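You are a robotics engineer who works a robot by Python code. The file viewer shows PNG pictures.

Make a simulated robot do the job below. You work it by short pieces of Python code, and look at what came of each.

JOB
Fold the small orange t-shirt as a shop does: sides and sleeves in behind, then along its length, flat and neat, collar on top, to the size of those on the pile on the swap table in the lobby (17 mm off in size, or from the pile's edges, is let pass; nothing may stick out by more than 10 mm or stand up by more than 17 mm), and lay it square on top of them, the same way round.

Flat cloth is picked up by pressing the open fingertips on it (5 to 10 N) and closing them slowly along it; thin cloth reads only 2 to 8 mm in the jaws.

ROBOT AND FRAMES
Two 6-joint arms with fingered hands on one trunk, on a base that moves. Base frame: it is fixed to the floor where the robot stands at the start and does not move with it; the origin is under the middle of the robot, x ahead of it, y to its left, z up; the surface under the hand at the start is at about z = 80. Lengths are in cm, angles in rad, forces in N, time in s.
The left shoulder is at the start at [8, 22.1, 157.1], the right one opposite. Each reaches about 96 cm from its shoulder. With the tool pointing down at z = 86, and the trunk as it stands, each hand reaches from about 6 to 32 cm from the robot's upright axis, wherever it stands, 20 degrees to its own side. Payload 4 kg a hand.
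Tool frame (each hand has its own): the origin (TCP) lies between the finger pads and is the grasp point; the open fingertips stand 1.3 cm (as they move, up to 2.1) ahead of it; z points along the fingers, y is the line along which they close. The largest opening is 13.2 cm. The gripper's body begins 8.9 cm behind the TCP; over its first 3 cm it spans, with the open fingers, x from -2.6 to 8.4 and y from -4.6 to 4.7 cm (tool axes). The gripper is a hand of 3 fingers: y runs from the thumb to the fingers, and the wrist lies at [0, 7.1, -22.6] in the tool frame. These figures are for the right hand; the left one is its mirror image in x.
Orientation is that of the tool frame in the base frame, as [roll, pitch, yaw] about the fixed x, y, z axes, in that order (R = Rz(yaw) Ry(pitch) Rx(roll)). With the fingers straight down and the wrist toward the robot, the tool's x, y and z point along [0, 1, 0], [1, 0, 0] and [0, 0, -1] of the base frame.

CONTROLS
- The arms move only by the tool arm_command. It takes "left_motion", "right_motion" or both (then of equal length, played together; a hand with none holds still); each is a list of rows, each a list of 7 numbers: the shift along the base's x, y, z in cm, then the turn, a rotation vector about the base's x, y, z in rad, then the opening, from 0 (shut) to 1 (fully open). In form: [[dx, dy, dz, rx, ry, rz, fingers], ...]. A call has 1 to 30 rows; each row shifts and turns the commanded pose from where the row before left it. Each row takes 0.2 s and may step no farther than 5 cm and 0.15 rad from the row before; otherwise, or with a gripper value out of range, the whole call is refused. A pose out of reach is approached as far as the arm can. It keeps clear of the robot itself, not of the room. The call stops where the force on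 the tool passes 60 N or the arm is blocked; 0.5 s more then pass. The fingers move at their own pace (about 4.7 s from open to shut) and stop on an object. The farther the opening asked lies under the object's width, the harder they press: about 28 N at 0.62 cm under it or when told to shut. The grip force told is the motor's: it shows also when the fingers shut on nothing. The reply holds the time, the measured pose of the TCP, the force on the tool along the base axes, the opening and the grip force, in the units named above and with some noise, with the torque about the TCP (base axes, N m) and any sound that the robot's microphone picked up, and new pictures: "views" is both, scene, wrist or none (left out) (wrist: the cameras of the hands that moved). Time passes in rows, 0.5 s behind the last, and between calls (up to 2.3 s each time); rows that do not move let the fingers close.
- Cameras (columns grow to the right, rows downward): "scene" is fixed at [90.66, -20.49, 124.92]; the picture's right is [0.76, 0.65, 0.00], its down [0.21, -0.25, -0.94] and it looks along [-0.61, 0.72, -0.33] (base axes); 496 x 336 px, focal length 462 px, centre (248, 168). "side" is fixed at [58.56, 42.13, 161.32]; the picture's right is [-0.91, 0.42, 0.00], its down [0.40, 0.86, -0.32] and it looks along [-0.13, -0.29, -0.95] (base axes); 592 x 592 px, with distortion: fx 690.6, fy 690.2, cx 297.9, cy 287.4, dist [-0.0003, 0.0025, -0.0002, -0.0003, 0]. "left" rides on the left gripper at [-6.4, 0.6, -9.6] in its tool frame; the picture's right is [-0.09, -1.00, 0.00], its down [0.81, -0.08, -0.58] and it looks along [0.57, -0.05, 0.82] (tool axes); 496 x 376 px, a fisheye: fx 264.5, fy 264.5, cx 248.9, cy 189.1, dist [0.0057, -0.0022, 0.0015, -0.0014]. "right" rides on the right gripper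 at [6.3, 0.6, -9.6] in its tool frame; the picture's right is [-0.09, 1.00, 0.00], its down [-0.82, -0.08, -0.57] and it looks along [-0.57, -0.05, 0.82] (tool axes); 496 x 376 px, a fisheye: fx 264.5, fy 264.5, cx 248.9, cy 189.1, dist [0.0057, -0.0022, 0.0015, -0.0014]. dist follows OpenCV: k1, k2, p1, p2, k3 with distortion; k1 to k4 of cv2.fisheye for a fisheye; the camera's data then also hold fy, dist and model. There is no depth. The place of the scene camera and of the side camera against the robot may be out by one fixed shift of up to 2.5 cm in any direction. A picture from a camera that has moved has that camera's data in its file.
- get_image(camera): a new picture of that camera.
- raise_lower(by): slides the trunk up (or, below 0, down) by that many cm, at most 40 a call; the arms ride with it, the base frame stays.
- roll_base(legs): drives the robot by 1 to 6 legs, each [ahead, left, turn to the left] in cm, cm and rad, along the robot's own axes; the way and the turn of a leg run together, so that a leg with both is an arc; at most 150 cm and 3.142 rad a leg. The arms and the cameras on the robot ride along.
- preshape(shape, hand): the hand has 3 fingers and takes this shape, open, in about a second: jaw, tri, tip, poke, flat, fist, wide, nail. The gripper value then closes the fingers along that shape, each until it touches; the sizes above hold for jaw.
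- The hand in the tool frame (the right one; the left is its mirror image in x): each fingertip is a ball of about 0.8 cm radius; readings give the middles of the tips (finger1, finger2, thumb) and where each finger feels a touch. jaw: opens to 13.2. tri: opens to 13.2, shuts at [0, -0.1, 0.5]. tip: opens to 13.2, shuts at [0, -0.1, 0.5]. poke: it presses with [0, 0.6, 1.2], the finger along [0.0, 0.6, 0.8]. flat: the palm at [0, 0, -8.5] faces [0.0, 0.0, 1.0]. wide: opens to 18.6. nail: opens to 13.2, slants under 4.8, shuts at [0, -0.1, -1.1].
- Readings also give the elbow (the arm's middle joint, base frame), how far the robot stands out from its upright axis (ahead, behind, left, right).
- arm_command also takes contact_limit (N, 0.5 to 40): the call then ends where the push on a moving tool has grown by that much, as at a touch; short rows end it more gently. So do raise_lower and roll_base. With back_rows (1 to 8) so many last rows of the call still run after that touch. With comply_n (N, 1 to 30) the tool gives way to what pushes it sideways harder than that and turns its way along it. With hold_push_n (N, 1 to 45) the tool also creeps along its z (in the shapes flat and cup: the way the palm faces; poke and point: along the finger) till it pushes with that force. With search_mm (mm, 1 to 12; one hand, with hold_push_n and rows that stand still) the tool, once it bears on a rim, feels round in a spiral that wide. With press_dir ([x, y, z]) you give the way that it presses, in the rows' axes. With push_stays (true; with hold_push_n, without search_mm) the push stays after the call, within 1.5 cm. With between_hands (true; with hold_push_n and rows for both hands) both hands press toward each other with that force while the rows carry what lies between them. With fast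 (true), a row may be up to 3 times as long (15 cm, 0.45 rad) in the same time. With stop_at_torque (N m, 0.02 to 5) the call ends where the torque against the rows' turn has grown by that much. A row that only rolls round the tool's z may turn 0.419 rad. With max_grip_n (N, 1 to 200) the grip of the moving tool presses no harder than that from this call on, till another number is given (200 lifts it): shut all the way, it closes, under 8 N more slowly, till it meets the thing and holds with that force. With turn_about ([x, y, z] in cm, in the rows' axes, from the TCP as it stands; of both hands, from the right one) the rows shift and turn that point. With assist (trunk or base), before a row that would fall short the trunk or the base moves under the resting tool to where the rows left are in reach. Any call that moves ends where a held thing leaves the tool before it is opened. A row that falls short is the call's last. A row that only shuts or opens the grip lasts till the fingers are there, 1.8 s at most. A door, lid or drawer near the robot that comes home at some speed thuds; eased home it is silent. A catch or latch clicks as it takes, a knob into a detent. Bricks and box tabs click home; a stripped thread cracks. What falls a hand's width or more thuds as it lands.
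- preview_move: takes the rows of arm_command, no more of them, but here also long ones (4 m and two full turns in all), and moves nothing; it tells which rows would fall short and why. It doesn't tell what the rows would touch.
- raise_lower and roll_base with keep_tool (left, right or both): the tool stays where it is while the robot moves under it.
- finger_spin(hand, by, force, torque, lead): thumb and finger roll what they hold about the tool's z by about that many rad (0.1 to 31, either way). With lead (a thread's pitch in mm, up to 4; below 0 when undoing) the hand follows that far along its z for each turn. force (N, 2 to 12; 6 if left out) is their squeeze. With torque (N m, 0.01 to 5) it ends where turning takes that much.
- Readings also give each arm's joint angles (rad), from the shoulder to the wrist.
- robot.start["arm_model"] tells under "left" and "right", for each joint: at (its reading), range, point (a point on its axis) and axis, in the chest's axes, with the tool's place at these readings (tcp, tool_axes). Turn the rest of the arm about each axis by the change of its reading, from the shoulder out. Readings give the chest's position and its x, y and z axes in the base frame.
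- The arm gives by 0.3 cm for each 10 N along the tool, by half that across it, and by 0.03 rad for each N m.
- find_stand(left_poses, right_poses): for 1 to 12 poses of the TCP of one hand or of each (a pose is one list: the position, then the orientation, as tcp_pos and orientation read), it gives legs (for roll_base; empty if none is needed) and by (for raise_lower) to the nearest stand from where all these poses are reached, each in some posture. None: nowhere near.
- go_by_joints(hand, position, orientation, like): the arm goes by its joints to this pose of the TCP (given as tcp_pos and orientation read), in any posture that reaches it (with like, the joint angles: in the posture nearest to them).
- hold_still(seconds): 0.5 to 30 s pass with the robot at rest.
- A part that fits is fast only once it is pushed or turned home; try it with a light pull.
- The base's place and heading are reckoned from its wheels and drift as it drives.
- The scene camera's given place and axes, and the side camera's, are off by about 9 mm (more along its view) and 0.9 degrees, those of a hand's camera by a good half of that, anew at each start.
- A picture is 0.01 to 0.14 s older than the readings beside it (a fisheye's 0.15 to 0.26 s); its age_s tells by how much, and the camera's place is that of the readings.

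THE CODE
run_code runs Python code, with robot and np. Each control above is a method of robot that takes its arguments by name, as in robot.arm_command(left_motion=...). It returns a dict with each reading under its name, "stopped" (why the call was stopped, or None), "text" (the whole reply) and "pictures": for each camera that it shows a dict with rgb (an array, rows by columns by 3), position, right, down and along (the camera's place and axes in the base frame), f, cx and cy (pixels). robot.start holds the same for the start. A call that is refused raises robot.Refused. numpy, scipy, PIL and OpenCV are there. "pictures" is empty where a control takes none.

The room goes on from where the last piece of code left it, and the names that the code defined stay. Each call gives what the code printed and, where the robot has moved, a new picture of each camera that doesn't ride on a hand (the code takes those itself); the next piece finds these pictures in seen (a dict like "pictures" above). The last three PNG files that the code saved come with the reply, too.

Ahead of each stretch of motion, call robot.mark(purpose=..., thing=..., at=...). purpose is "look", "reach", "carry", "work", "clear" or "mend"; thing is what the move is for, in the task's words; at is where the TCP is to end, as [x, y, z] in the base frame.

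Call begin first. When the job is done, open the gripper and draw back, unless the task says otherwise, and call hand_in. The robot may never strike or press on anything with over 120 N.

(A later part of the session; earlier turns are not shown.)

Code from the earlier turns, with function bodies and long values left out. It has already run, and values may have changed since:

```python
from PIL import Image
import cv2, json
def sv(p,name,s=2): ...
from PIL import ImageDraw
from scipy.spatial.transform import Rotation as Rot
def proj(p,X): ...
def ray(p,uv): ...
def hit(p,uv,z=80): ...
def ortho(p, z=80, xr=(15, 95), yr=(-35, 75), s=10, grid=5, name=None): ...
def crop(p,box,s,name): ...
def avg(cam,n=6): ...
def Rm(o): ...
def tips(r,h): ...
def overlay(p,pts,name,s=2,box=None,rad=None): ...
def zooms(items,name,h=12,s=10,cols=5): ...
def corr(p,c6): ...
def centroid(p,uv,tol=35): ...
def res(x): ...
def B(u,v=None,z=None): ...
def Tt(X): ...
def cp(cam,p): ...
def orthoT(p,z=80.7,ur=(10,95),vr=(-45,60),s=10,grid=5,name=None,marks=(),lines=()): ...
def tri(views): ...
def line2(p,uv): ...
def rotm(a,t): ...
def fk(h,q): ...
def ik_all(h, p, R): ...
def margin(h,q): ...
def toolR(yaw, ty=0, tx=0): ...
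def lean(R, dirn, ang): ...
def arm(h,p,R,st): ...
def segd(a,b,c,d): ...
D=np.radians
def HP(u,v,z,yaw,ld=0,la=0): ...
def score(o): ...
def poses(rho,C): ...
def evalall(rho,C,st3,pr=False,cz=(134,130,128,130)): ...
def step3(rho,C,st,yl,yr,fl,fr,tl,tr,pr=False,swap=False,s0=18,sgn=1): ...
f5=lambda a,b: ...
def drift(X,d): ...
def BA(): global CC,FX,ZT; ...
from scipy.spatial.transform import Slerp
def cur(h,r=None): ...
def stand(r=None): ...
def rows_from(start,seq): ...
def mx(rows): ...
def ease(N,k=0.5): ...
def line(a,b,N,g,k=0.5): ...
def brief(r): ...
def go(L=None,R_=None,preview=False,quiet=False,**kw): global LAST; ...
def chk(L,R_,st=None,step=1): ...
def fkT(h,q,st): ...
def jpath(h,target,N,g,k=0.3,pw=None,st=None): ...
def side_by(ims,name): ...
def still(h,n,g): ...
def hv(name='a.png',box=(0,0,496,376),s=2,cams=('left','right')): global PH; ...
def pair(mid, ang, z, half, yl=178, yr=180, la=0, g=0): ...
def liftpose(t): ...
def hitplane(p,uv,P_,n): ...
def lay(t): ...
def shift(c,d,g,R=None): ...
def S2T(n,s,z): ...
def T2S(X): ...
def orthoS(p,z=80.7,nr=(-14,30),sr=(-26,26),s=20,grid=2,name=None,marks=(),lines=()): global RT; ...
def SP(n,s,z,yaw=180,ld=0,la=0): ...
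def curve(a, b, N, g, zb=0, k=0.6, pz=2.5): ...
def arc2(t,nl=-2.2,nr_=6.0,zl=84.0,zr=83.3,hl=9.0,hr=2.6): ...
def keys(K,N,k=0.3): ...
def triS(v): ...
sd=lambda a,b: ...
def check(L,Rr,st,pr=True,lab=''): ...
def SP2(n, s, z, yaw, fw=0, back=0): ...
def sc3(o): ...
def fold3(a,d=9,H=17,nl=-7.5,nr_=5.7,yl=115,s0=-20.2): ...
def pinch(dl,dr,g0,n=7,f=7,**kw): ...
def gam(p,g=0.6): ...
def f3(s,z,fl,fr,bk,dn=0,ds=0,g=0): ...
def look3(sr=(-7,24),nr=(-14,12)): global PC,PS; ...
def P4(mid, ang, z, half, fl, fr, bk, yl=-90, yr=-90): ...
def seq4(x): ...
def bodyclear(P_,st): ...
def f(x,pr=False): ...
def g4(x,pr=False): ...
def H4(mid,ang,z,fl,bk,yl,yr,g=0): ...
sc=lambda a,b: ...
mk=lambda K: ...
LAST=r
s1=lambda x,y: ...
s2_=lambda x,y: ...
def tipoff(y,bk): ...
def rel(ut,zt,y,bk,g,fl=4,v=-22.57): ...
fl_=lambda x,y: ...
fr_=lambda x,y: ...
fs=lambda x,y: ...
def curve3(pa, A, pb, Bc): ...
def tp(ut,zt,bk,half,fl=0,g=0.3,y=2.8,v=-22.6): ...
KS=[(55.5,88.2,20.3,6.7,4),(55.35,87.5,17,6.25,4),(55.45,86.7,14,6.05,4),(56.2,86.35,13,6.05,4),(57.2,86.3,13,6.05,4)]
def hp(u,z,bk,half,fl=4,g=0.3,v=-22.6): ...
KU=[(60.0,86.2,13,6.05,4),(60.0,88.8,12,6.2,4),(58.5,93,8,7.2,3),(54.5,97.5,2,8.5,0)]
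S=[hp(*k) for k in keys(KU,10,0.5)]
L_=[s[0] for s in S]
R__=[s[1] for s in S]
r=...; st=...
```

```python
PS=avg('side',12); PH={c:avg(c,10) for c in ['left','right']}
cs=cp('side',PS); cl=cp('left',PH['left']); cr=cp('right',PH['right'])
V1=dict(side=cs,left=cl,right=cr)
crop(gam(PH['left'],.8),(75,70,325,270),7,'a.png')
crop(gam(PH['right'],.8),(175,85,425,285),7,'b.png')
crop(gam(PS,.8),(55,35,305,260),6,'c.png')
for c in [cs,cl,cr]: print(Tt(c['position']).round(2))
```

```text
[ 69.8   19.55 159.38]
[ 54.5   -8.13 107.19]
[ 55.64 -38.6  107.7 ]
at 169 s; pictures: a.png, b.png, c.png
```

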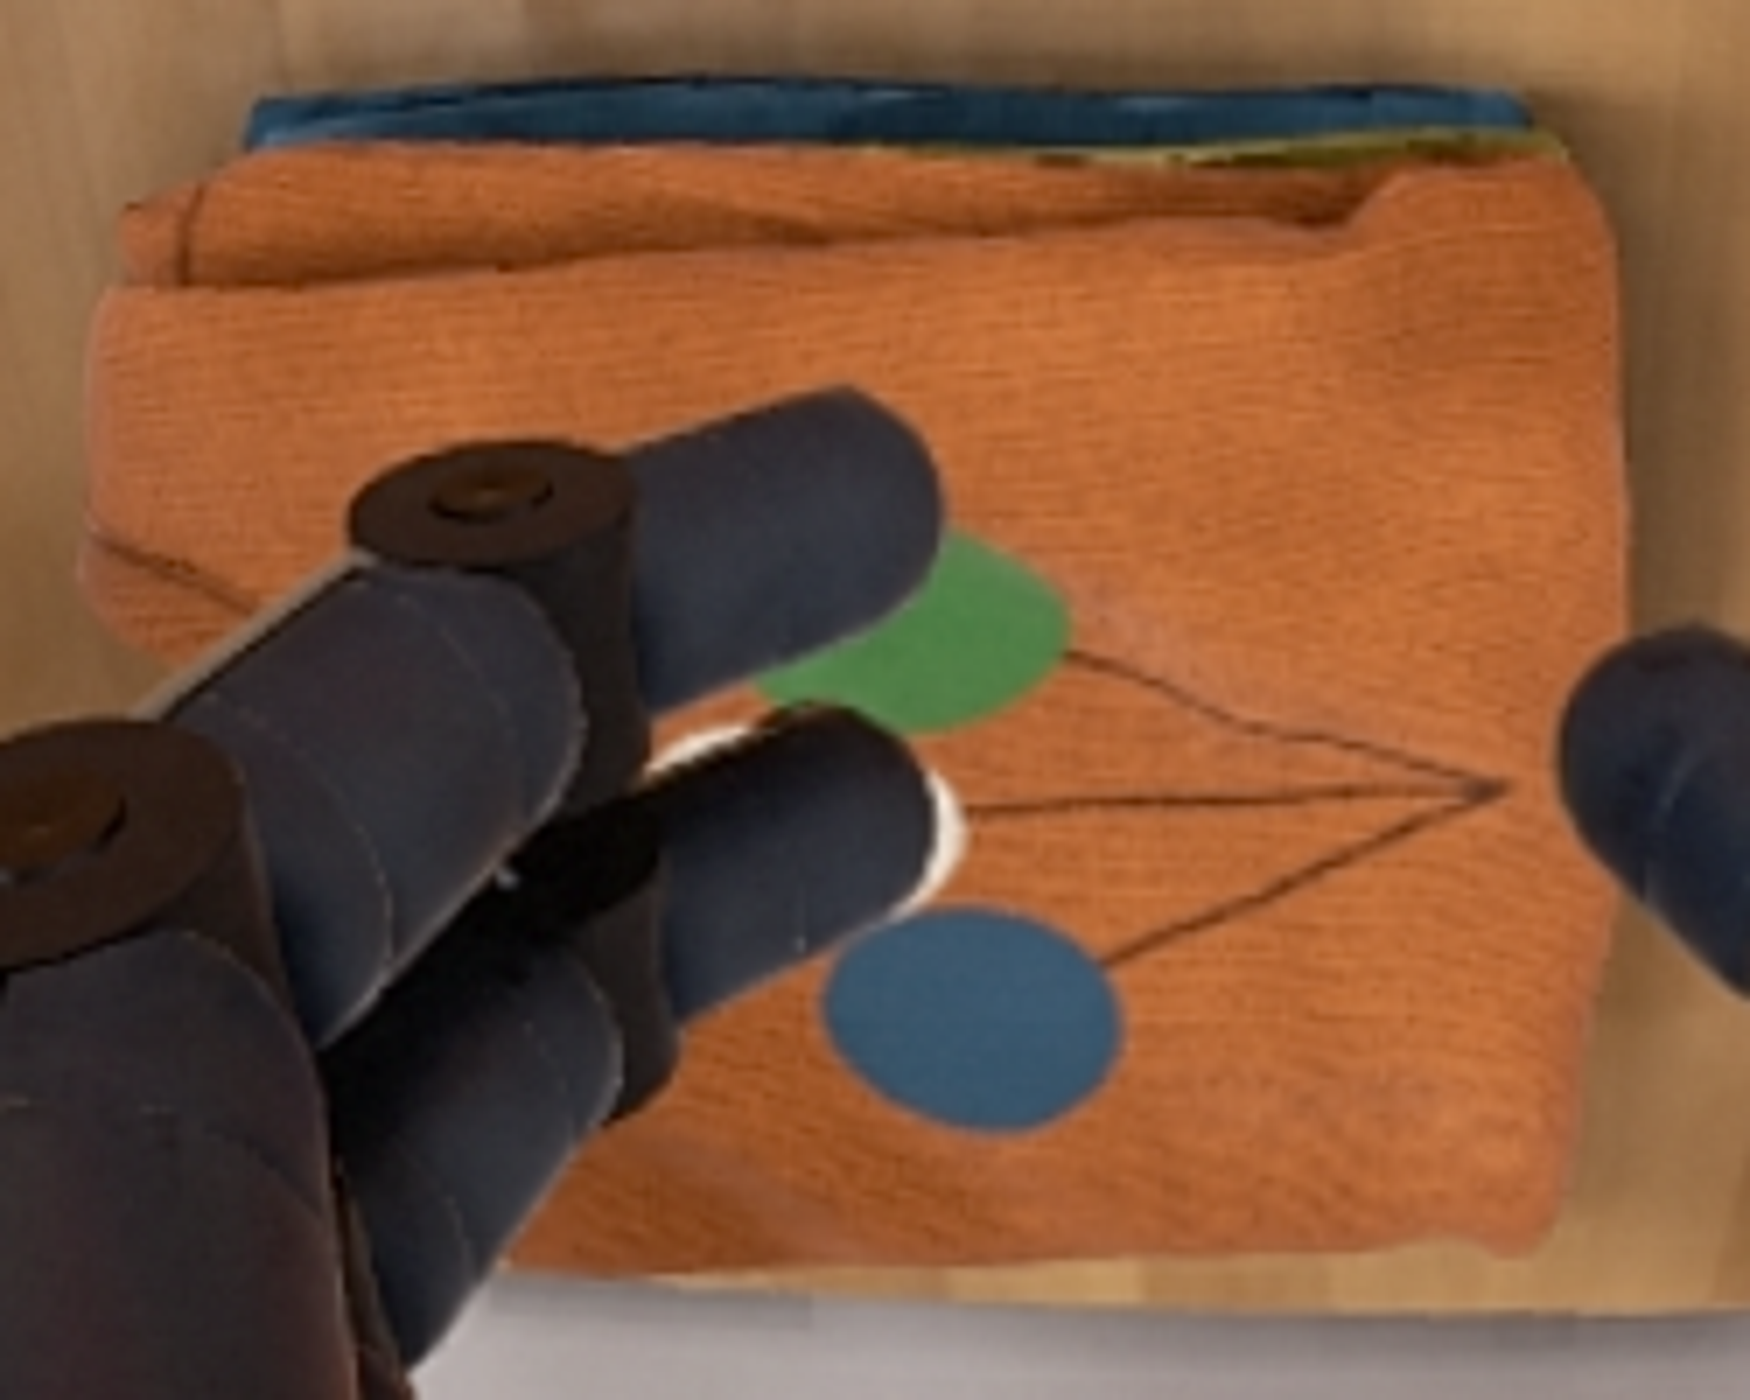

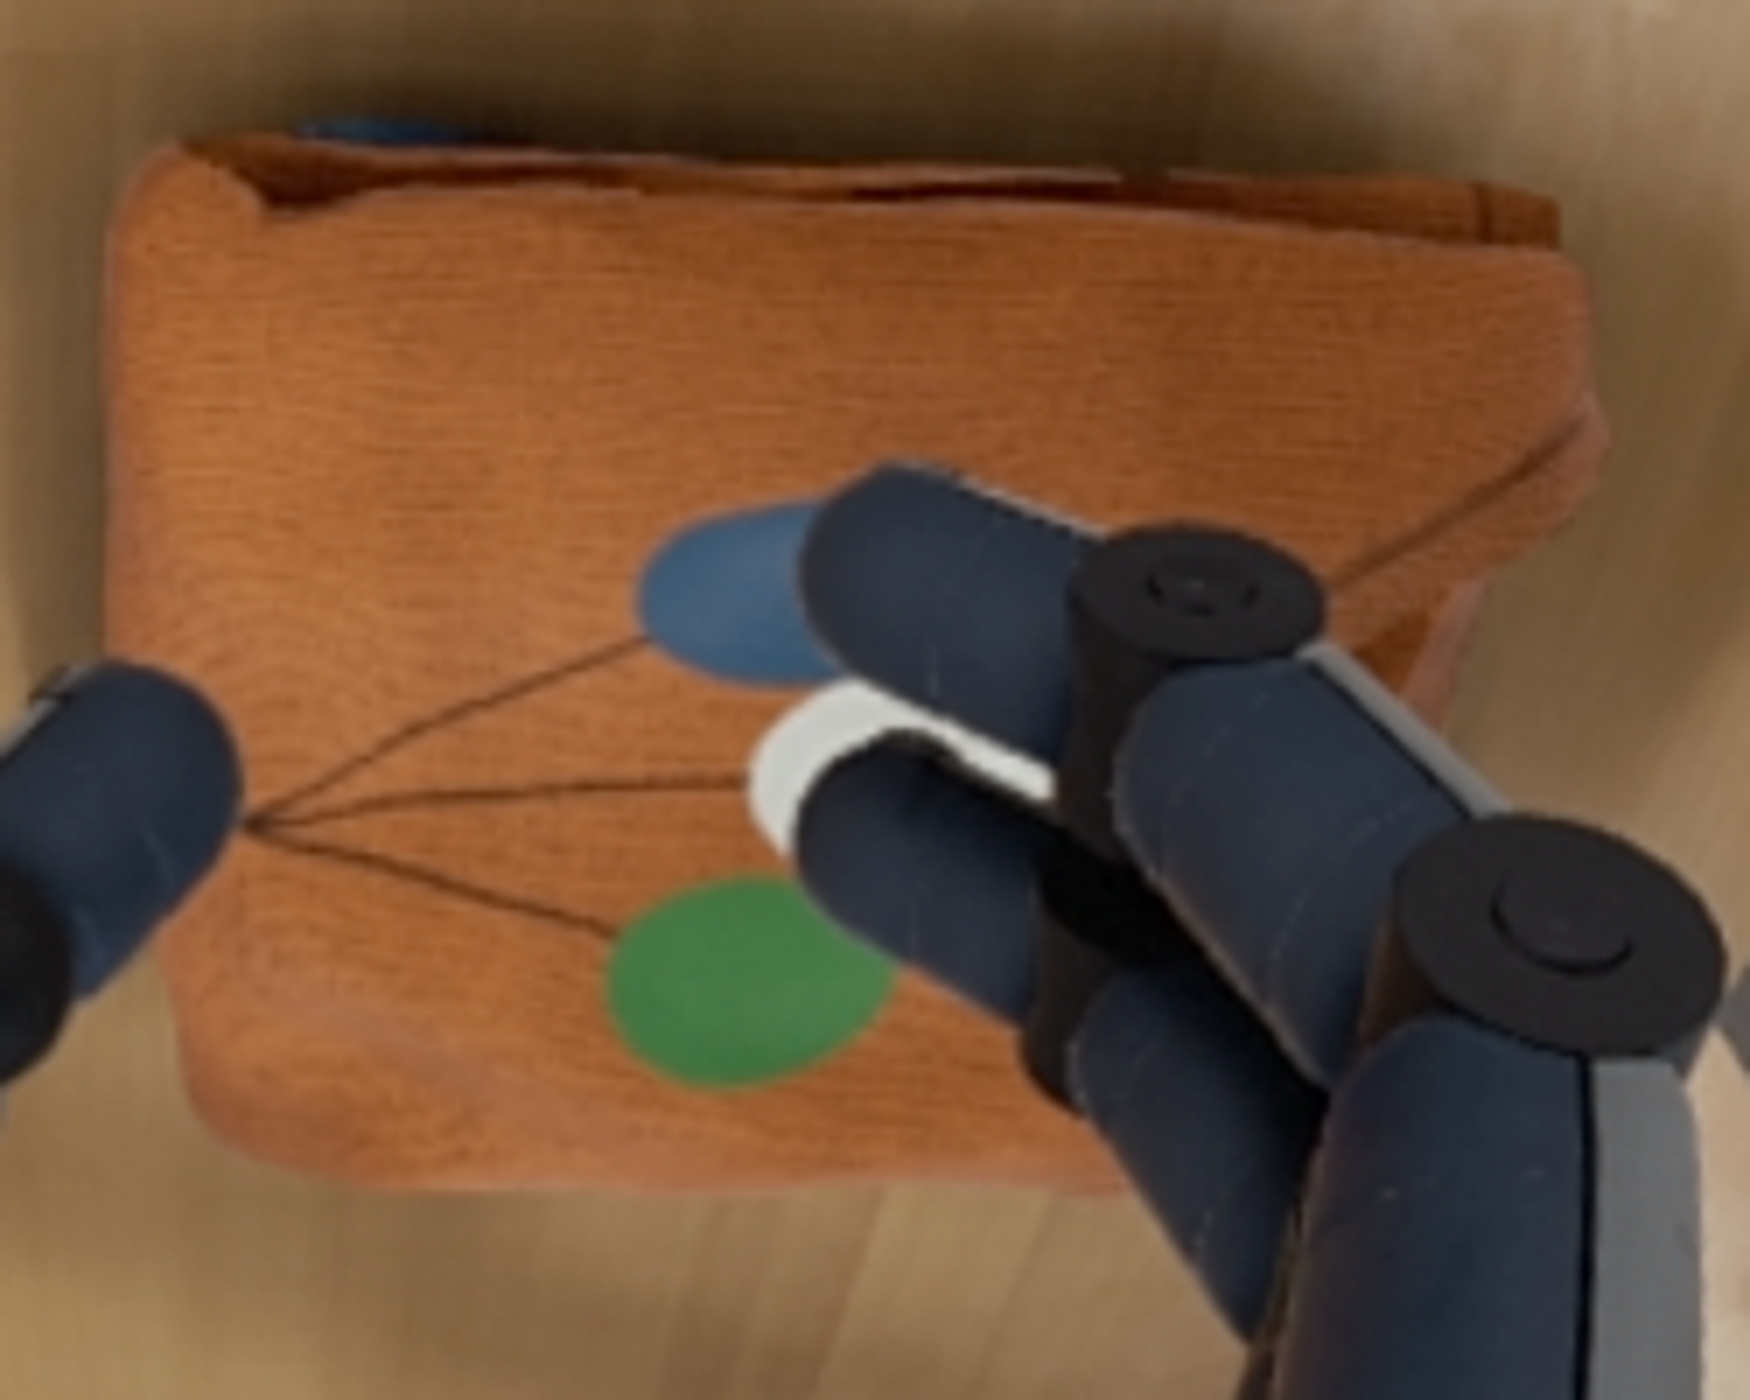

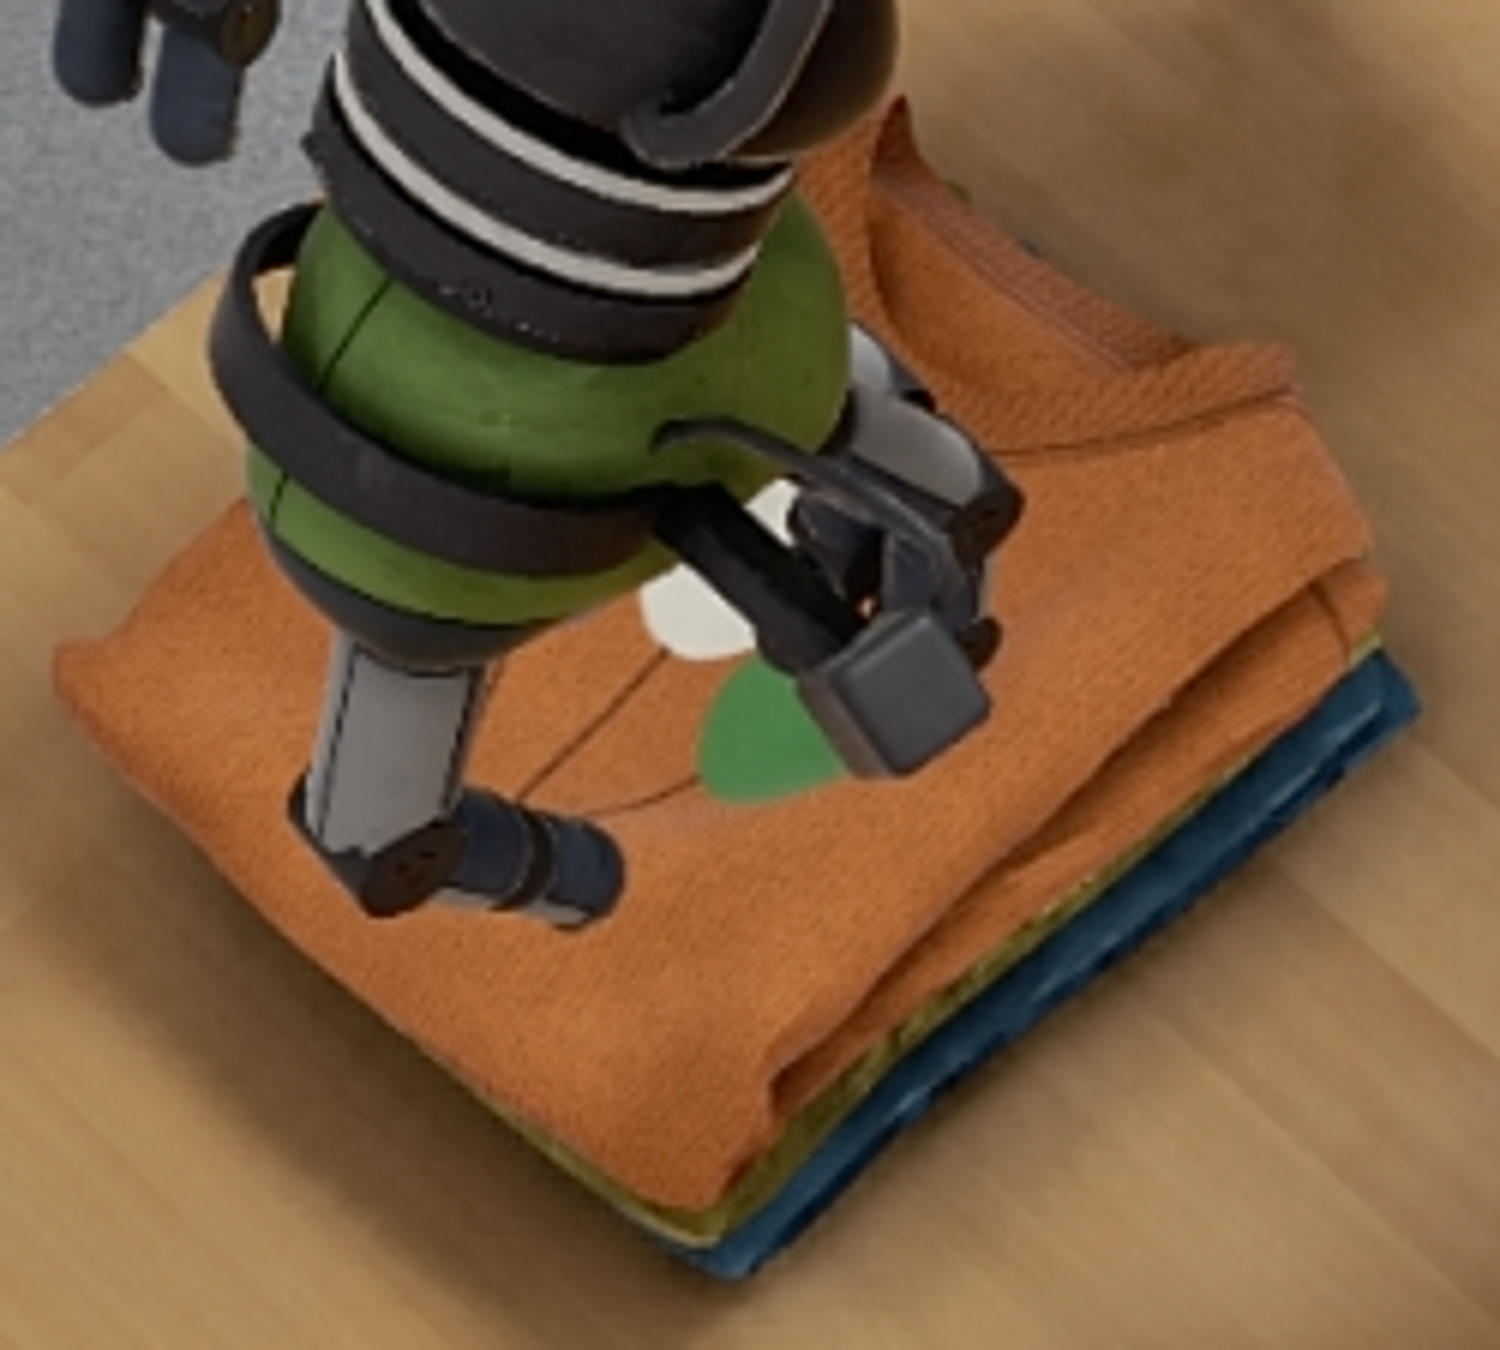

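```python
fl_=lambda x,y:np.array([75+x/7-.5,70+y/7-.5]); fr_=lambda x,y:np.array([175+x/7-.5,85+y/7-.5]); fs=lambda x,y:np.array([55+x/6-.5,35+y/6-.5])
for nm,v in [('apex',[(cl,fl_(1505,788)),(cr,fr_(248,826))]),
 ('green knot',[(cl,fl_(1063,655)),(cr,fr_(612,935)),(cs,fs(697,776))]),
 ('white knot',[(cl,fl_(963,810)),(cr,fr_(750,780)),(cs,fs(668,650))]),
 ('blue knot',[(cl,fl_(1105,968)),(cr,fr_(645,641))]),
 ('collar seam L',[(cl,fl_(88,535)),(cs,fs(1292,392))]),
 ('collar tip L',[(cl,fl_(112,635)),(cs,fs(1288,348))]),
 ('collar tip R',[(cr,fr_(1572,500)),(cs,fs(903,97))]),
 ('shoulder L',[(cl,fl_(108,292)),(cs,fs(1368,548))]),
 ('hem L',[(cl,fl_(125,210)),(cs,fs(1383,615))]),
 ('hem stitch L',[(cl,fl_(205,180)),(cs,fs(1345,672))]),
 ('hem stitch L top',[(cl,fl_(183,283)),(cs,fs(1318,587))]),
 ('fold corner R',[(cl,fl_(1530,1250)),(cr,fr_(165,150)),(cs,fs(58,652))]),
 ('fold corner L',[(cl,fl_(1580,175)),(cr,fr_(215,1125)),(cs,fs(705,1208))]),
 ('notch L',[(cl,fl_(1350,225)),(cs,fs(772,1080))]),
 ('blue corner',[(cl,fl_(258,102)),(cs,fs(1420,712))]),
 ('blue corner far',[(cl,fl_(1512,95)),(cs,fs(742,1280))]),
 ]:
    X,e=tri(v); print(nm,Tt(X).round(2),[x.tolist() for x in e])
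# plane sweep
from scipy.ndimage import gaussian_filter as gf
def sweep(pa,pb,zs,ur,vr,s=10,w=7):
    sc=[]
    for z in zs:
        a=orthoT(pa,z,ur,vr,s,0).astype(np.float32).sum(2); b=orthoT(pb,z,ur,vr,s,0).astype(np.float32).sum(2)
        a=np.log(a+10); b=np.log(b+10)
        a=gf(a,0.7)-gf(a,3); b=gf(b,0.7)-gf(b,3)
        a=np.clip(a,-.04,.04); b=np.clip(b,-.04,.04)
        sc.append(gf(a*b,w)/np.sqrt(gf(a*a,w)*gf(b*b,w)+1e-12))
    sc=np.array(sc); return zs[sc.argmax(0)],sc.max(0)
zs=np.arange(83.5,89,0.05)
Z,Q=sweep(cl,cr,zs,(35,61),(-35,-11))
import matplotlib; matplotlib.use('Agg'); import matplotlib.pyplot as plt
fig,ax=plt.subplots(1,2,figsize=(16,8)); im=ax[0].imshow(np.where(Q>0.3,Z,np.nan),extent=(-11,-35,35,61),cmap='turbo',vmin=84,vmax=88.5); plt.colorbar(im,ax=ax[0]); ax[1].imshow(Q,extent=(-11,-35,35,61)); plt.savefig('a.png',dpi=80); plt.close()
```

```text
apex [ 57.29 -21.94  86.66] [[-1.2, -0.0], [-1.1, 0.1]]
green knot [ 51.7  -19.95  86.37] [[1.6, -1.6], [-0.8, -0.2], [0.6, -2.3]]
white knot [ 50.01 -22.72  85.95] [[0.9, -1.4], [-1.6, -0.2], [0.6, -2.5]]
blue knot [ 51.83 -25.33  86.45] [[-0.2, 0.0], [-0.2, 0.0]]
collar seam L [ 37.7  -17.38  86.82] [[0.2, -2.3], [-1.1, -1.6]]
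collar tip L [ 36.28 -19.44  85.22] [[-0.6, -5.6], [-3.6, -3.7]]
collar tip R [ 37.79 -28.67  85.96] [[-0.4, -0.0], [0.0, -0.4]]
shoulder L [ 38.95 -13.98  86.33] [[1.1, -2.8], [-0.8, -2.3]]
hem L [ 39.8  -12.73  86.49] [[2.2, -4.1], [-0.8, -3.5]]
hem stitch L [ 41.11 -12.51  86.3 ] [[2.9, -4.6], [-0.7, -4.1]]
hem stitch L top [ 40.39 -13.94  86.57] [[1.2, -2.6], [-0.6, -2.2]]
fold corner R [ 58.64 -31.68  85.97] [[-0.6, -1.3], [-2.6, 0.1], [-0.1, -1.8]]
fold corner L [ 57.96 -13.75  84.99] [[-0.5, -2.9], [-0.3, -0.3], [-1.5, -1.5]]
notch L [ 55.17 -14.77  84.64] [[-0.5, -0.8], [-0.8, -0.2]]
blue corner [ 38.76 -12.75  81.  ] [[1.7, -2.0], [-0.1, -2.4]]
blue corner far [ 57.73 -14.16  79.68] [[-0.3, -0.4], [-0.5, -0.1]]
Traceback (most recent call last):
  File "code90", line 34, in <module>
    import matplotlib; matplotlib.use('Agg'); import matplotlib.pyplot as plt
    ^^^^^^^^^^^^^^^^^
ModuleNotFoundError: No module named 'matplotlib'
at 169 s; pictures: none, as the robot has not moved
```

```python
def showZ(Z,Q,ur,vr,name,lo=84,hi=88.5,q=0.3,s=10,k=4):
    c=cv2.applyColorMap(np.clip((Z-lo)/(hi-lo)*255,0,255).astype(np.uint8),cv2.COLORMAP_TURBO)[...,::-1].copy(); c[Q<q]=0
    I=Image.fromarray(c).resize((c.shape[1]*k,c.shape[0]*k),Image.NEAREST); Dr=ImageDraw.Draw(I)
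    for u in np.arange(ur[0]+1,ur[1],2):
        Dr.text((2,(ur[1]-u)*s*k-5),f'{u:g}',fill=(255,255,0))
        for v in np.arange(vr[0]+1,vr[1],2):
            i,j=int((ur[1]-u)*s),int((vr[1]-v)*s)
            if Q[i,j]>=q: Dr.text((j*k-10,i*k-5),f'{Z[i,j]:.1f}',fill=(255,255,255))
    for v in np.arange(vr[0]+1,vr[1],2): Dr.text(((vr[1]-v)*s*k-8,2),f'{v:g}',fill=(255,255,0))
    I.save(name); return I
showZ(Z,Q,(35,61),(-35,-11),'a.png')
print(np.percentile(Q,[10,50,90]))
```

```text
[0.17589036 0.29247501 0.51974988]
at 169 s; pictures: a.png
```

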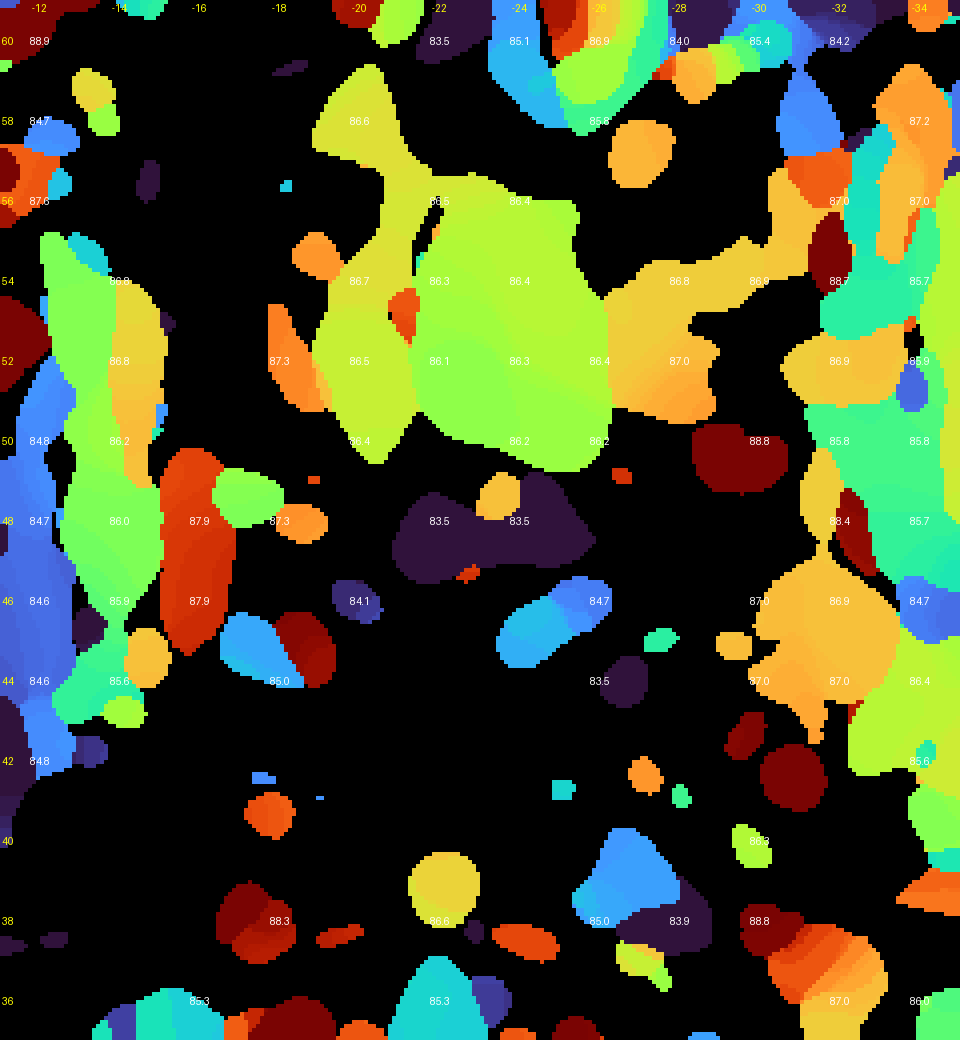

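```python
from scipy.optimize import least_squares
# wood-grain / plank offsets between the cameras on the table plane near the pile
ur2,vr2=(28,72),(-39,0)
side_by([orthoT(gam(c,.8),80.05,ur2,vr2,16,4) for c in [cs,cl,cr]],'b.png')
pts=[[(1,fl_(1063,655)),(2,fr_(612,935)),(0,fs(697,776))],[(1,fl_(963,810)),(2,fr_(750,780)),(0,fs(668,650))],
     [(1,fl_(1530,1250)),(2,fr_(165,150)),(0,fs(58,652))],[(1,fl_(88,535)),(0,fs(1292,392))],[(1,fl_(183,283)),(0,fs(1318,587))],[(1,fl_(258,102)),(0,fs(1420,712))],[(1,fl_(1505,788)),(2,fr_(248,826))],[(1,fl_(1105,968)),(2,fr_(645,641))],[(2,fr_(1572,500)),(0,fs(903,97))],[(1,fl_(108,292)),(0,fs(1368,548))]]
def cams_(x): return [corr(c,x[6*i:6*i+6]) for i,c in enumerate([cs,cl,cr])]
sig=np.array([.3,.3,.3,.004,.004,.004]+[.15,.15,.2,.005,.005,.005]*2)
def res(x):
    C=cams_(x); o=[]
    for p in pts:
        X,e=tri([(C[i],uv) for i,uv in p]); o+=[(proj(C[i],X)-uv)/0.5 for i,uv in p]
    return np.concatenate(o+[x/sig])
f=least_squares(res,np.zeros(18),x_scale=sig,loss='soft_l1'); print(f.x.round(3).reshape(3,6))
C3=cams_(f.x)
for p in pts:
    X,e=tri([(C3[i],uv) for i,uv in p]); print(Tt(X).round(2),[x.tolist() for x in e])
```

```text
[[ 0.119 -0.232  0.006  0.001  0.001 -0.002]
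 [ 0.005 -0.1    0.242  0.002 -0.003  0.008]
 [-0.047  0.057 -0.317 -0.001  0.     0.001]]
[ 51.61 -19.87  86.49] [[0.6, 0.0], [0.2, 0.0], [0.1, -0.2]]
[ 49.91 -22.65  86.  ] [[-0.1, 0.2], [-0.7, -0.1], [0.4, -0.3]]
[ 58.52 -31.7   85.92] [[-0.3, 0.0], [0.0, 0.2], [-0.5, 0.1]]
[ 36.88 -17.88  85.69] [[0.0, 0.0], [-0.0, -0.1]]
[ 39.85 -14.22  85.79] [[-0.0, 0.0], [-0.0, -0.0]]
[ 38.45 -12.86  80.59] [[-0.0, 0.1], [-0.0, -0.0]]
[ 57.29 -21.81  86.64] [[-0.2, -0.0], [-0.2, 0.0]]
[ 51.79 -25.17  86.32] [[0.1, -0.0], [0.1, 0.0]]
[ 37.6  -28.71  86.13] [[0.5, 0.1], [-0.2, 0.3]]
[ 38.38 -14.25  85.54] [[0.1, -0.1], [-0.1, -0.2]]
at 169 s; pictures: b.png
```

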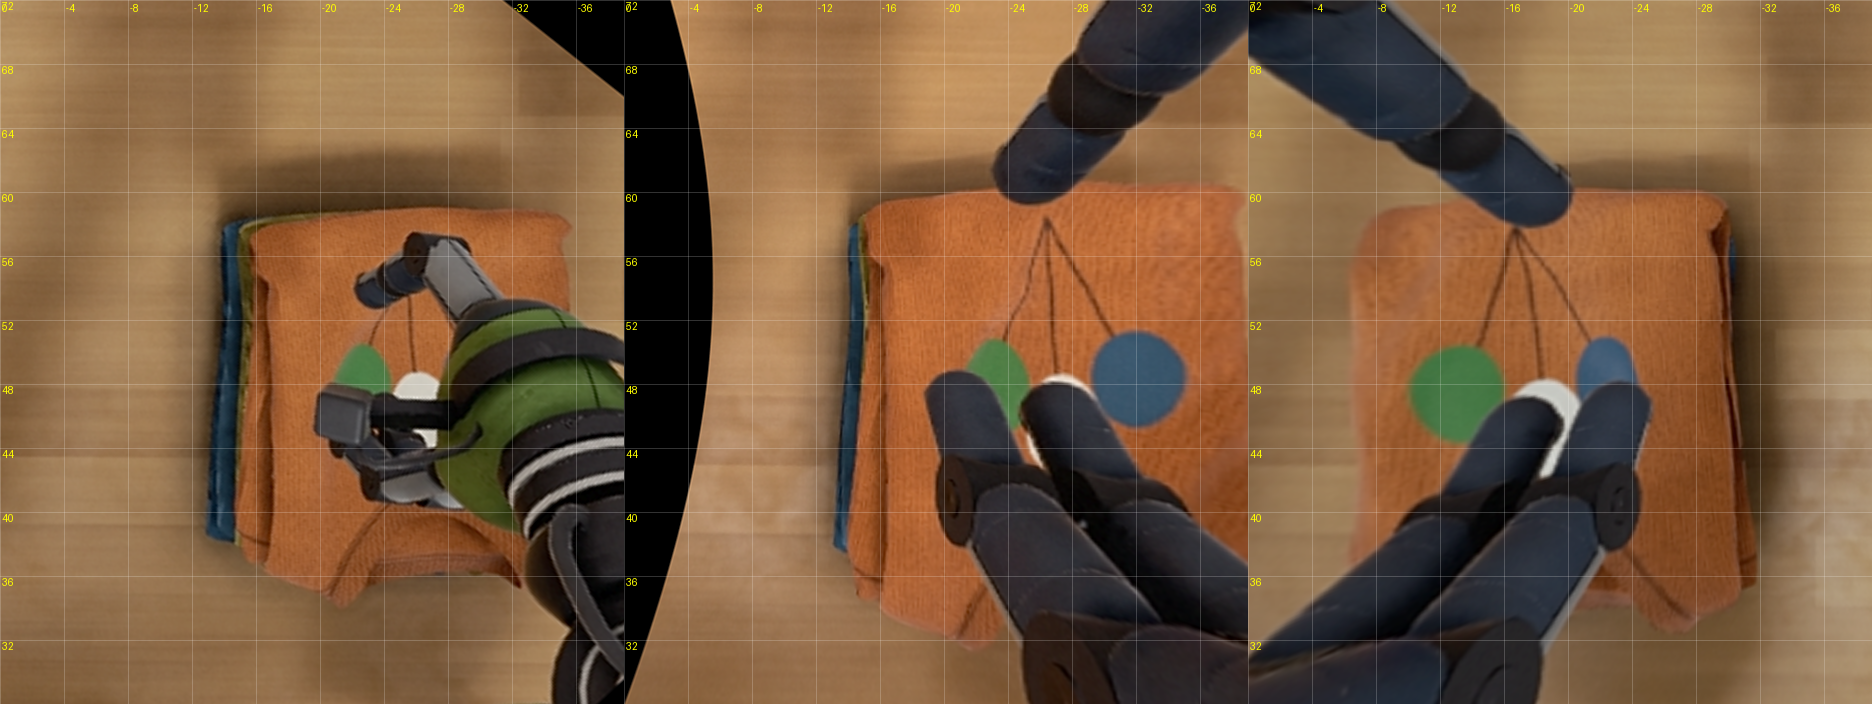

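```python
def feat(p,z,ur,vr,s):
    im=orthoT(p,z,ur,vr,s,0).astype(np.float32); a=np.log(im.sum(2)+10)
    m=((im[...,0]>1.45*im[...,1])&(im[...,0]>2.0*im[...,2])&(im[...,0]>70)).astype(np.uint8); m=cv2.erode(m,np.ones((5,5),np.uint8)).astype(np.float32)
    a=gf(a,0.9)-gf(a*m,3.5)/(gf(m,3.5)+1e-6); return np.clip(a,-.04,.04)*m,m
def sweep2(cams,pairs,zs,ur,vr,s=10,w=7):
    sc=[]
    for z in zs:
        F=[feat(c,z,ur,vr,s) for c in cams]; o=[]
        for i,j in pairs:
            m=F[i][1]*F[j][1]; a=F[i][0]*m; b=F[j][0]*m
            o.append(gf(a*b,w)/np.sqrt(gf(a*a,w)*gf(b*b,w)+1e-12)*np.clip(gf(m,w)*1.6,0,1))
        sc.append(o)
    return np.array(sc)
zs=np.arange(84.5,88.8,0.05)
SC=sweep2(C3,[(1,2),(0,2),(0,1)],zs,(35,61),(-35,-11))
ims=[showZ(zs[SC[:,k].argmax(0)],SC[:,k].max(0),(35,61),(-35,-11),'tmp.jpg',q=0.25,k=3) for k in range(3)]
side_by(ims,'a.png')
```

```text
at 169 s; pictures: none, as the robot has not moved
```

View /workdir/runs/start0/a.png

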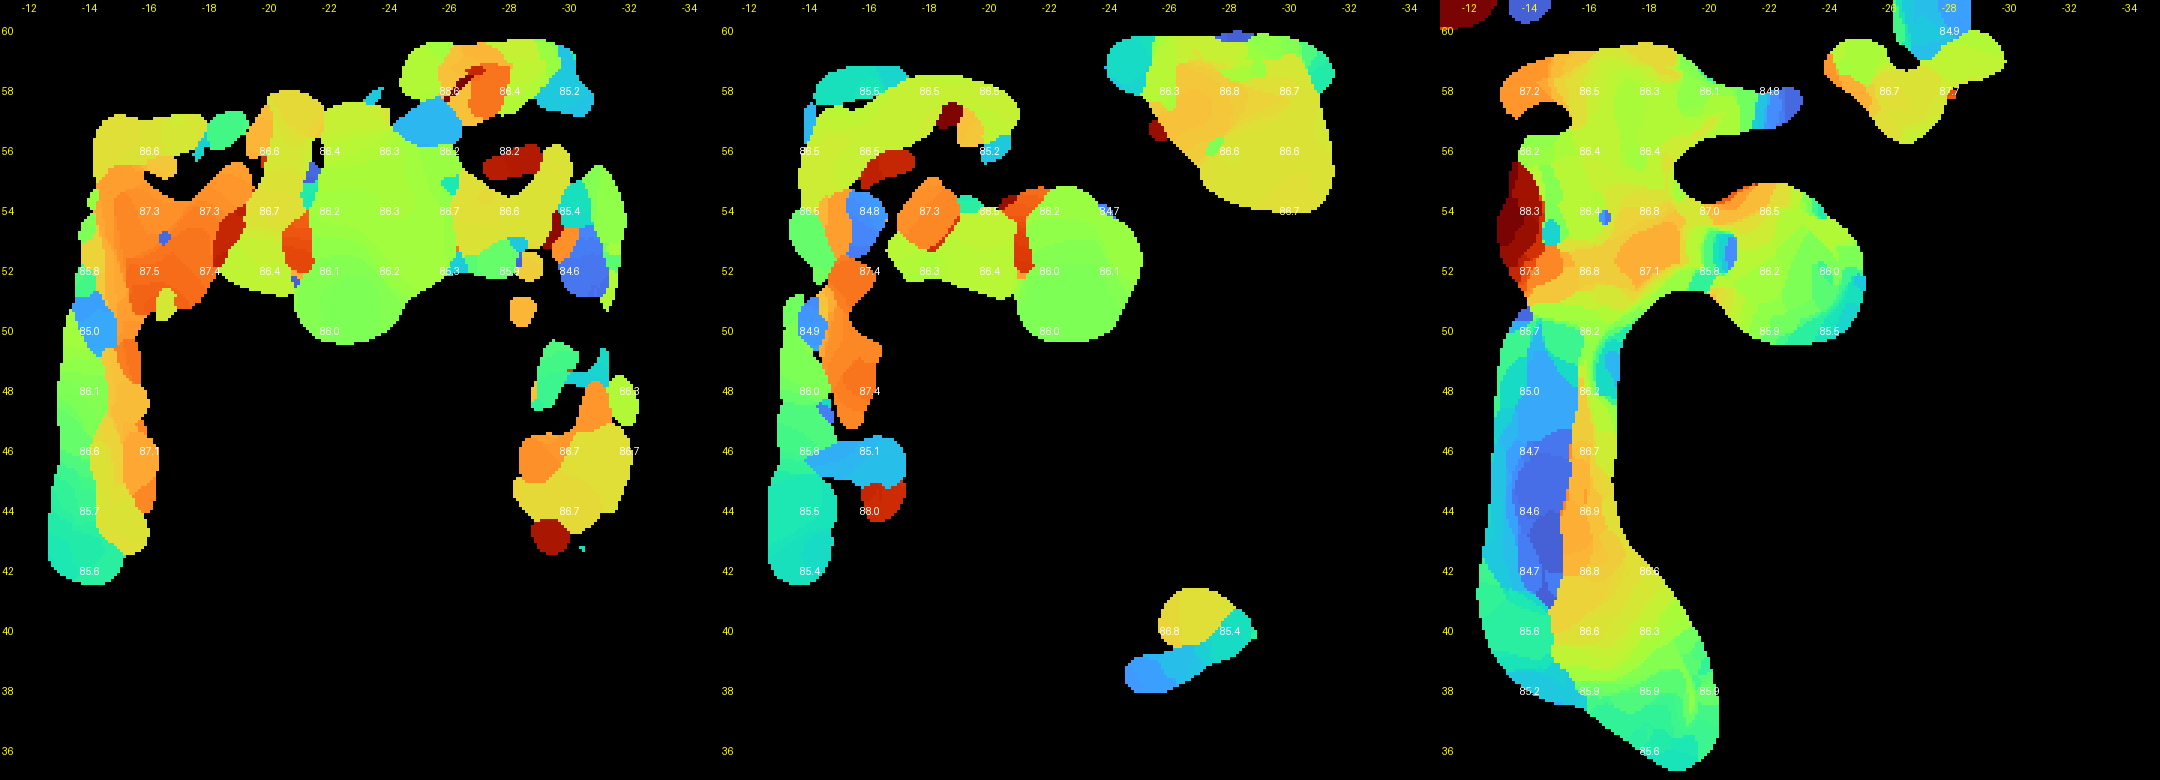

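```python
TIPL=np.array(LAST['left_fingertips']); TIPR=np.array(LAST['right_fingertips']); print(TIPL,TIPR)
def sidepose(h,pf,pt,ln):
    # pf: inner finger ball centre, pt: direction point for the thumb ball, ln: inward lean (deg)
    T_=TIPL if h=='left' else TIPR; a=T_[1]-T_[2]; a=a/np.linalg.norm(a)
    b=np.array([0,0,1.])-a*a[2]; b/=np.linalg.norm(b)
    A=np.array(pf,float)-np.array(pt,float); A/=np.linalg.norm(A)
    sg=-1 if h=='left' else 1
    Bv=np.array([0,sg*np.sin(D(ln)),-np.cos(D(ln))]); Bv-=A*(A@Bv); Bv/=np.linalg.norm(Bv)
    R=np.stack([A,Bv,np.cross(A,Bv)],1)@np.stack([a,b,np.cross(a,b)],1).T
    return (np.array(pf,float)-R@T_[1],R)
L0=sidepose('left',(41.2,-11.5,84.15),(47,-11.6,84.3),16); L1=sidepose('left',(41.2,-13.75,84.65),(47,-13.6,84.8),16)
R0=sidepose('right',(41.3,-34.7,84.2),(47,-34.1,84.3),5); R1=sidepose('right',(41.3,-33.25,84.2),(47,-32.65,84.3),5)
for cz in [137,142]:
    s2=(st[0],st[1],st[2],cz)
    for a,b in [(L0,R0),(L1,R1)]: check(a,b,s2); print(bodyclear([a,b],s2))
for P_,T_ in [(L0,TIPL),(L1,TIPL),(R0,TIPR),(R1,TIPR)]: print(P_[0].round(2),np.degrees(np.arctan2(P_[1][1,1],P_[1][0,1])).round(0),(P_[0]+T_@P_[1].T).round(2).tolist())
def bez(a,m,b,N,g,k=0.6):
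    sl=Slerp([0,1],Rot.from_matrix([a[1],b[1]])); m=np.array(m,float)
    return [((1-t)**2*a[0]+2*t*(1-t)*m+t*t*b[0],sl(min(t,1)).as_matrix(),g) for t in ease(N,k)]
L_=bez(cur('left'),(45,-9,95),L0,12,0.3); R__=bez(cur('right'),(45,-36.5,95),R0,12,0.3)
chk(L_,R__); r=go(L_,R__,preview=True)
for l,rr in zip(L_,R__): print((l[0]+TIPL[1]@l[1].T).round(1),(rr[0]+TIPR[1]@rr[1].T).round(1))
```

```text
[[-1.17  2.77  0.49]
 [ 1.15  2.8   0.55]
 [-0.05 -2.95  0.4 ]] [[ 1.09  2.79  0.44]
 [-1.12  2.67  0.51]
 [-0.02 -2.93  0.37]]
 marg 0.42 0.53 ext -20.2 -27.9 arms 18.4 wall 21.3 tab 12.1 [-0.8   0.1   1.75 -0.12 -1.06 -2.59] [ 0.71 -0.13  2.04  0.57 -1.48  2.36]
6.459491107059058
 marg 0.52 0.51 ext -19.4 -28.5 arms 14.8 wall 21.3 tab 12.6 [-0.85  0.13  1.72 -0.2  -1.08 -2.49] [ 0.67 -0.15  2.06  0.56 -1.46  2.4 ]
6.022451347100709
 marg 0.44 0.65 ext -17.0 -24.4 arms 18.4 wall 21.3 tab 12.1 [-0.8   0.08  1.62 -0.13 -0.92 -2.56] [ 0.71 -0.15  1.91  0.59 -1.35  2.28]
6.256021483318587
 marg 0.55 0.64 ext -16.4 -24.9 arms 14.8 wall 21.3 tab 12.6 [-0.85  0.12  1.59 -0.21 -0.94 -2.45] [ 0.67 -0.17  1.93  0.57 -1.33  2.31]
5.603288240548075
[ 44.19 -10.89  84.53] 167.0 [[41.76, -9.32, 83.58], [41.2, -11.5, 84.15], [47.07, -11.6, 84.3]]
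[ 44.16 -13.01  85.03] 170.0 [[41.66, -11.55, 84.08], [41.2, -13.75, 84.65], [47.07, -13.6, 84.8]]
[ 44.19 -35.02  84.64] -163.0 [[41.84, -36.84, 84.08], [41.3, -34.7, 84.2], [46.98, -34.1, 84.3]]
[ 44.19 -33.57  84.64] -163.0 [[41.84, -35.39, 84.08], [41.3, -33.25, 84.2], [46.98, -32.65, 84.3]]
marg [0.37 0.22] ext [-14.6 -27.8] arms/wall/tab [ 7.7 21.3 12.1]
{'left_motion': (np.float64(1.88), np.float64(0.033)), 'right_motion': (np.float64(1.91), np.float64(0.017))}
every row is in reach
left fingertips at the last pose, as now bent (base frame): [[42.3, 6.5, 83.6], [42.6, 4.2, 84.2], [48.0, 6.2, 84.3]]
right fingertips at the last pose, as now bent (base frame): [[52.4, -19.3, 84.0], [51.0, -17.3, 84.2], [56.2, -14.8, 84.2]]
[ 50.7 -14.5  96.9] [ 51.  -30.9  96.9]
[ 49.5 -13.9  96.5] [ 49.8 -31.5  96.5]
[ 48.2 -13.2  95.9] [ 48.5 -32.3  95.9]
[ 46.8 -12.5  95. ] [ 47. -33.  95.]
[ 45.4 -11.9  93.9] [ 45.6 -33.7  93.9]
[ 44.2 -11.5  92.6] [ 44.3 -34.3  92.6]
[ 43.1 -11.2  91.1] [ 43.3 -34.7  91.1]
[ 42.4 -11.1  89.4] [ 42.5 -34.9  89.5]
[ 41.8 -11.1  87.8] [ 41.9 -35.   87.8]
[ 41.5 -11.2  86.3] [ 41.6 -34.9  86.3]
[ 41.3 -11.4  85. ] [ 41.4 -34.8  85.1]
[ 41.2 -11.5  84.2] [ 41.3 -34.7  84.2]
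at 169 s; pictures: scene, side
```

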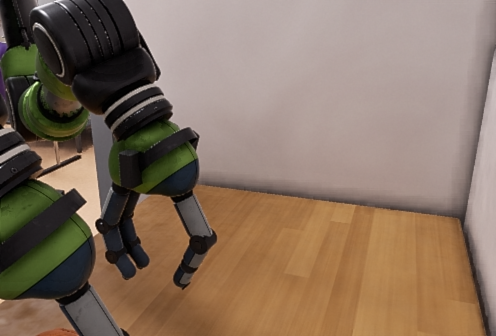

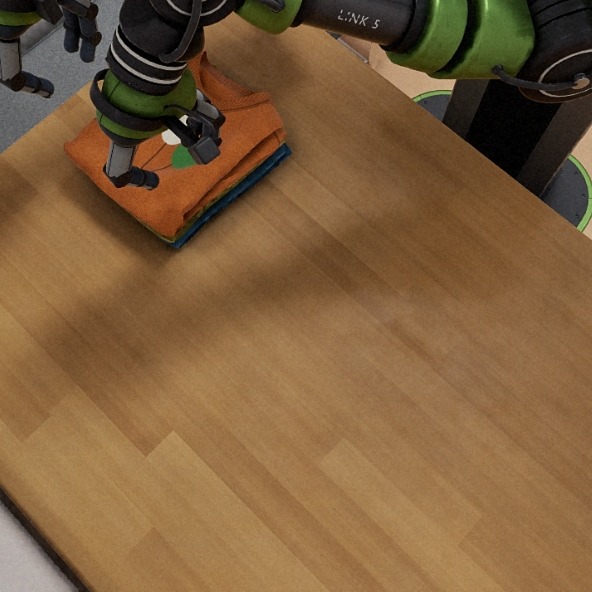

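```python
R0=sidepose('right',(41.3,-34.6,84.2),(47,-34.2,84.3),10)
L_=bez(cur('left'),(45,-9,95),L0,12,0.3); R__=bez(cur('right'),(45,-36.5,95),R0,12,0.3)
chk(L_,R__); r=go(L_,R__,preview=True)
if 'every row is in reach' in r['text']:
    robot.mark(purpose='reach',thing='the sides of the folded orange t-shirt',at=[float(x) for x in B(*L0[0])])
    r=go(L_,R__); st=stand()
    PS=avg('side',6); crop(PS,(30,0,350,280),4,'c.png'); hv()
    cs=cp('side',PS); cl=cp('left',PH['left']); cr=cp('right',PH['right']); V2=dict(side=cs,left=cl,right=cr)
    side_by([orthoT(c,84.5,(32,64),(-38,-8),20,2) for c in [cs,cl,cr]],'b.png')
```

```text
marg [0.37 0.22] ext [-14.6 -26.8] arms/wall/tab [ 7.7 21.3 12.1]
{'left_motion': (np.float64(1.88), np.float64(0.033)), 'right_motion': (np.float64(1.92), np.float64(0.021))}
every row is in reach
left fingertips at the last pose, as now bent (base frame): [[42.3, 6.5, 83.6], [42.6, 4.2, 84.2], [48.0, 6.2, 84.3]]
right fingertips at the last pose, as now bent (base frame): [[52.3, -19.2, 83.8], [51.0, -17.2, 84.2], [56.2, -14.9, 84.3]]
t=172.5 stopped=None
 left: [ 44.15 -10.88  84.53] yaw 167 z [-0.   -0.27 -0.96] F [-1.9 -1.4 -0.6] gap 4.05 grip 0.0 tips [[-1.17, 2.77, 0.49], [1.15, 2.8, 0.55], [-0.05, -2.95, 0.4]]
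 right: [ 44.15 -35.07  84.56] yaw -165 z [-0.02  0.17 -0.99] F [ 0.3  0.5 -0.4] gap 3.99 grip 0.1 tips [[1.09, 2.79, 0.44], [-1.12, 2.67, 0.51], [-0.02, -2.93, 0.37]]
 chest z 137.07
 left joints allow a turn about the tool's z of: [0.175, -1.571]
 right joints allow a turn about the tool's z of: [0.524, -0.873]
at 172 s; pictures: scene, side, c.png, a.png, b.png
```

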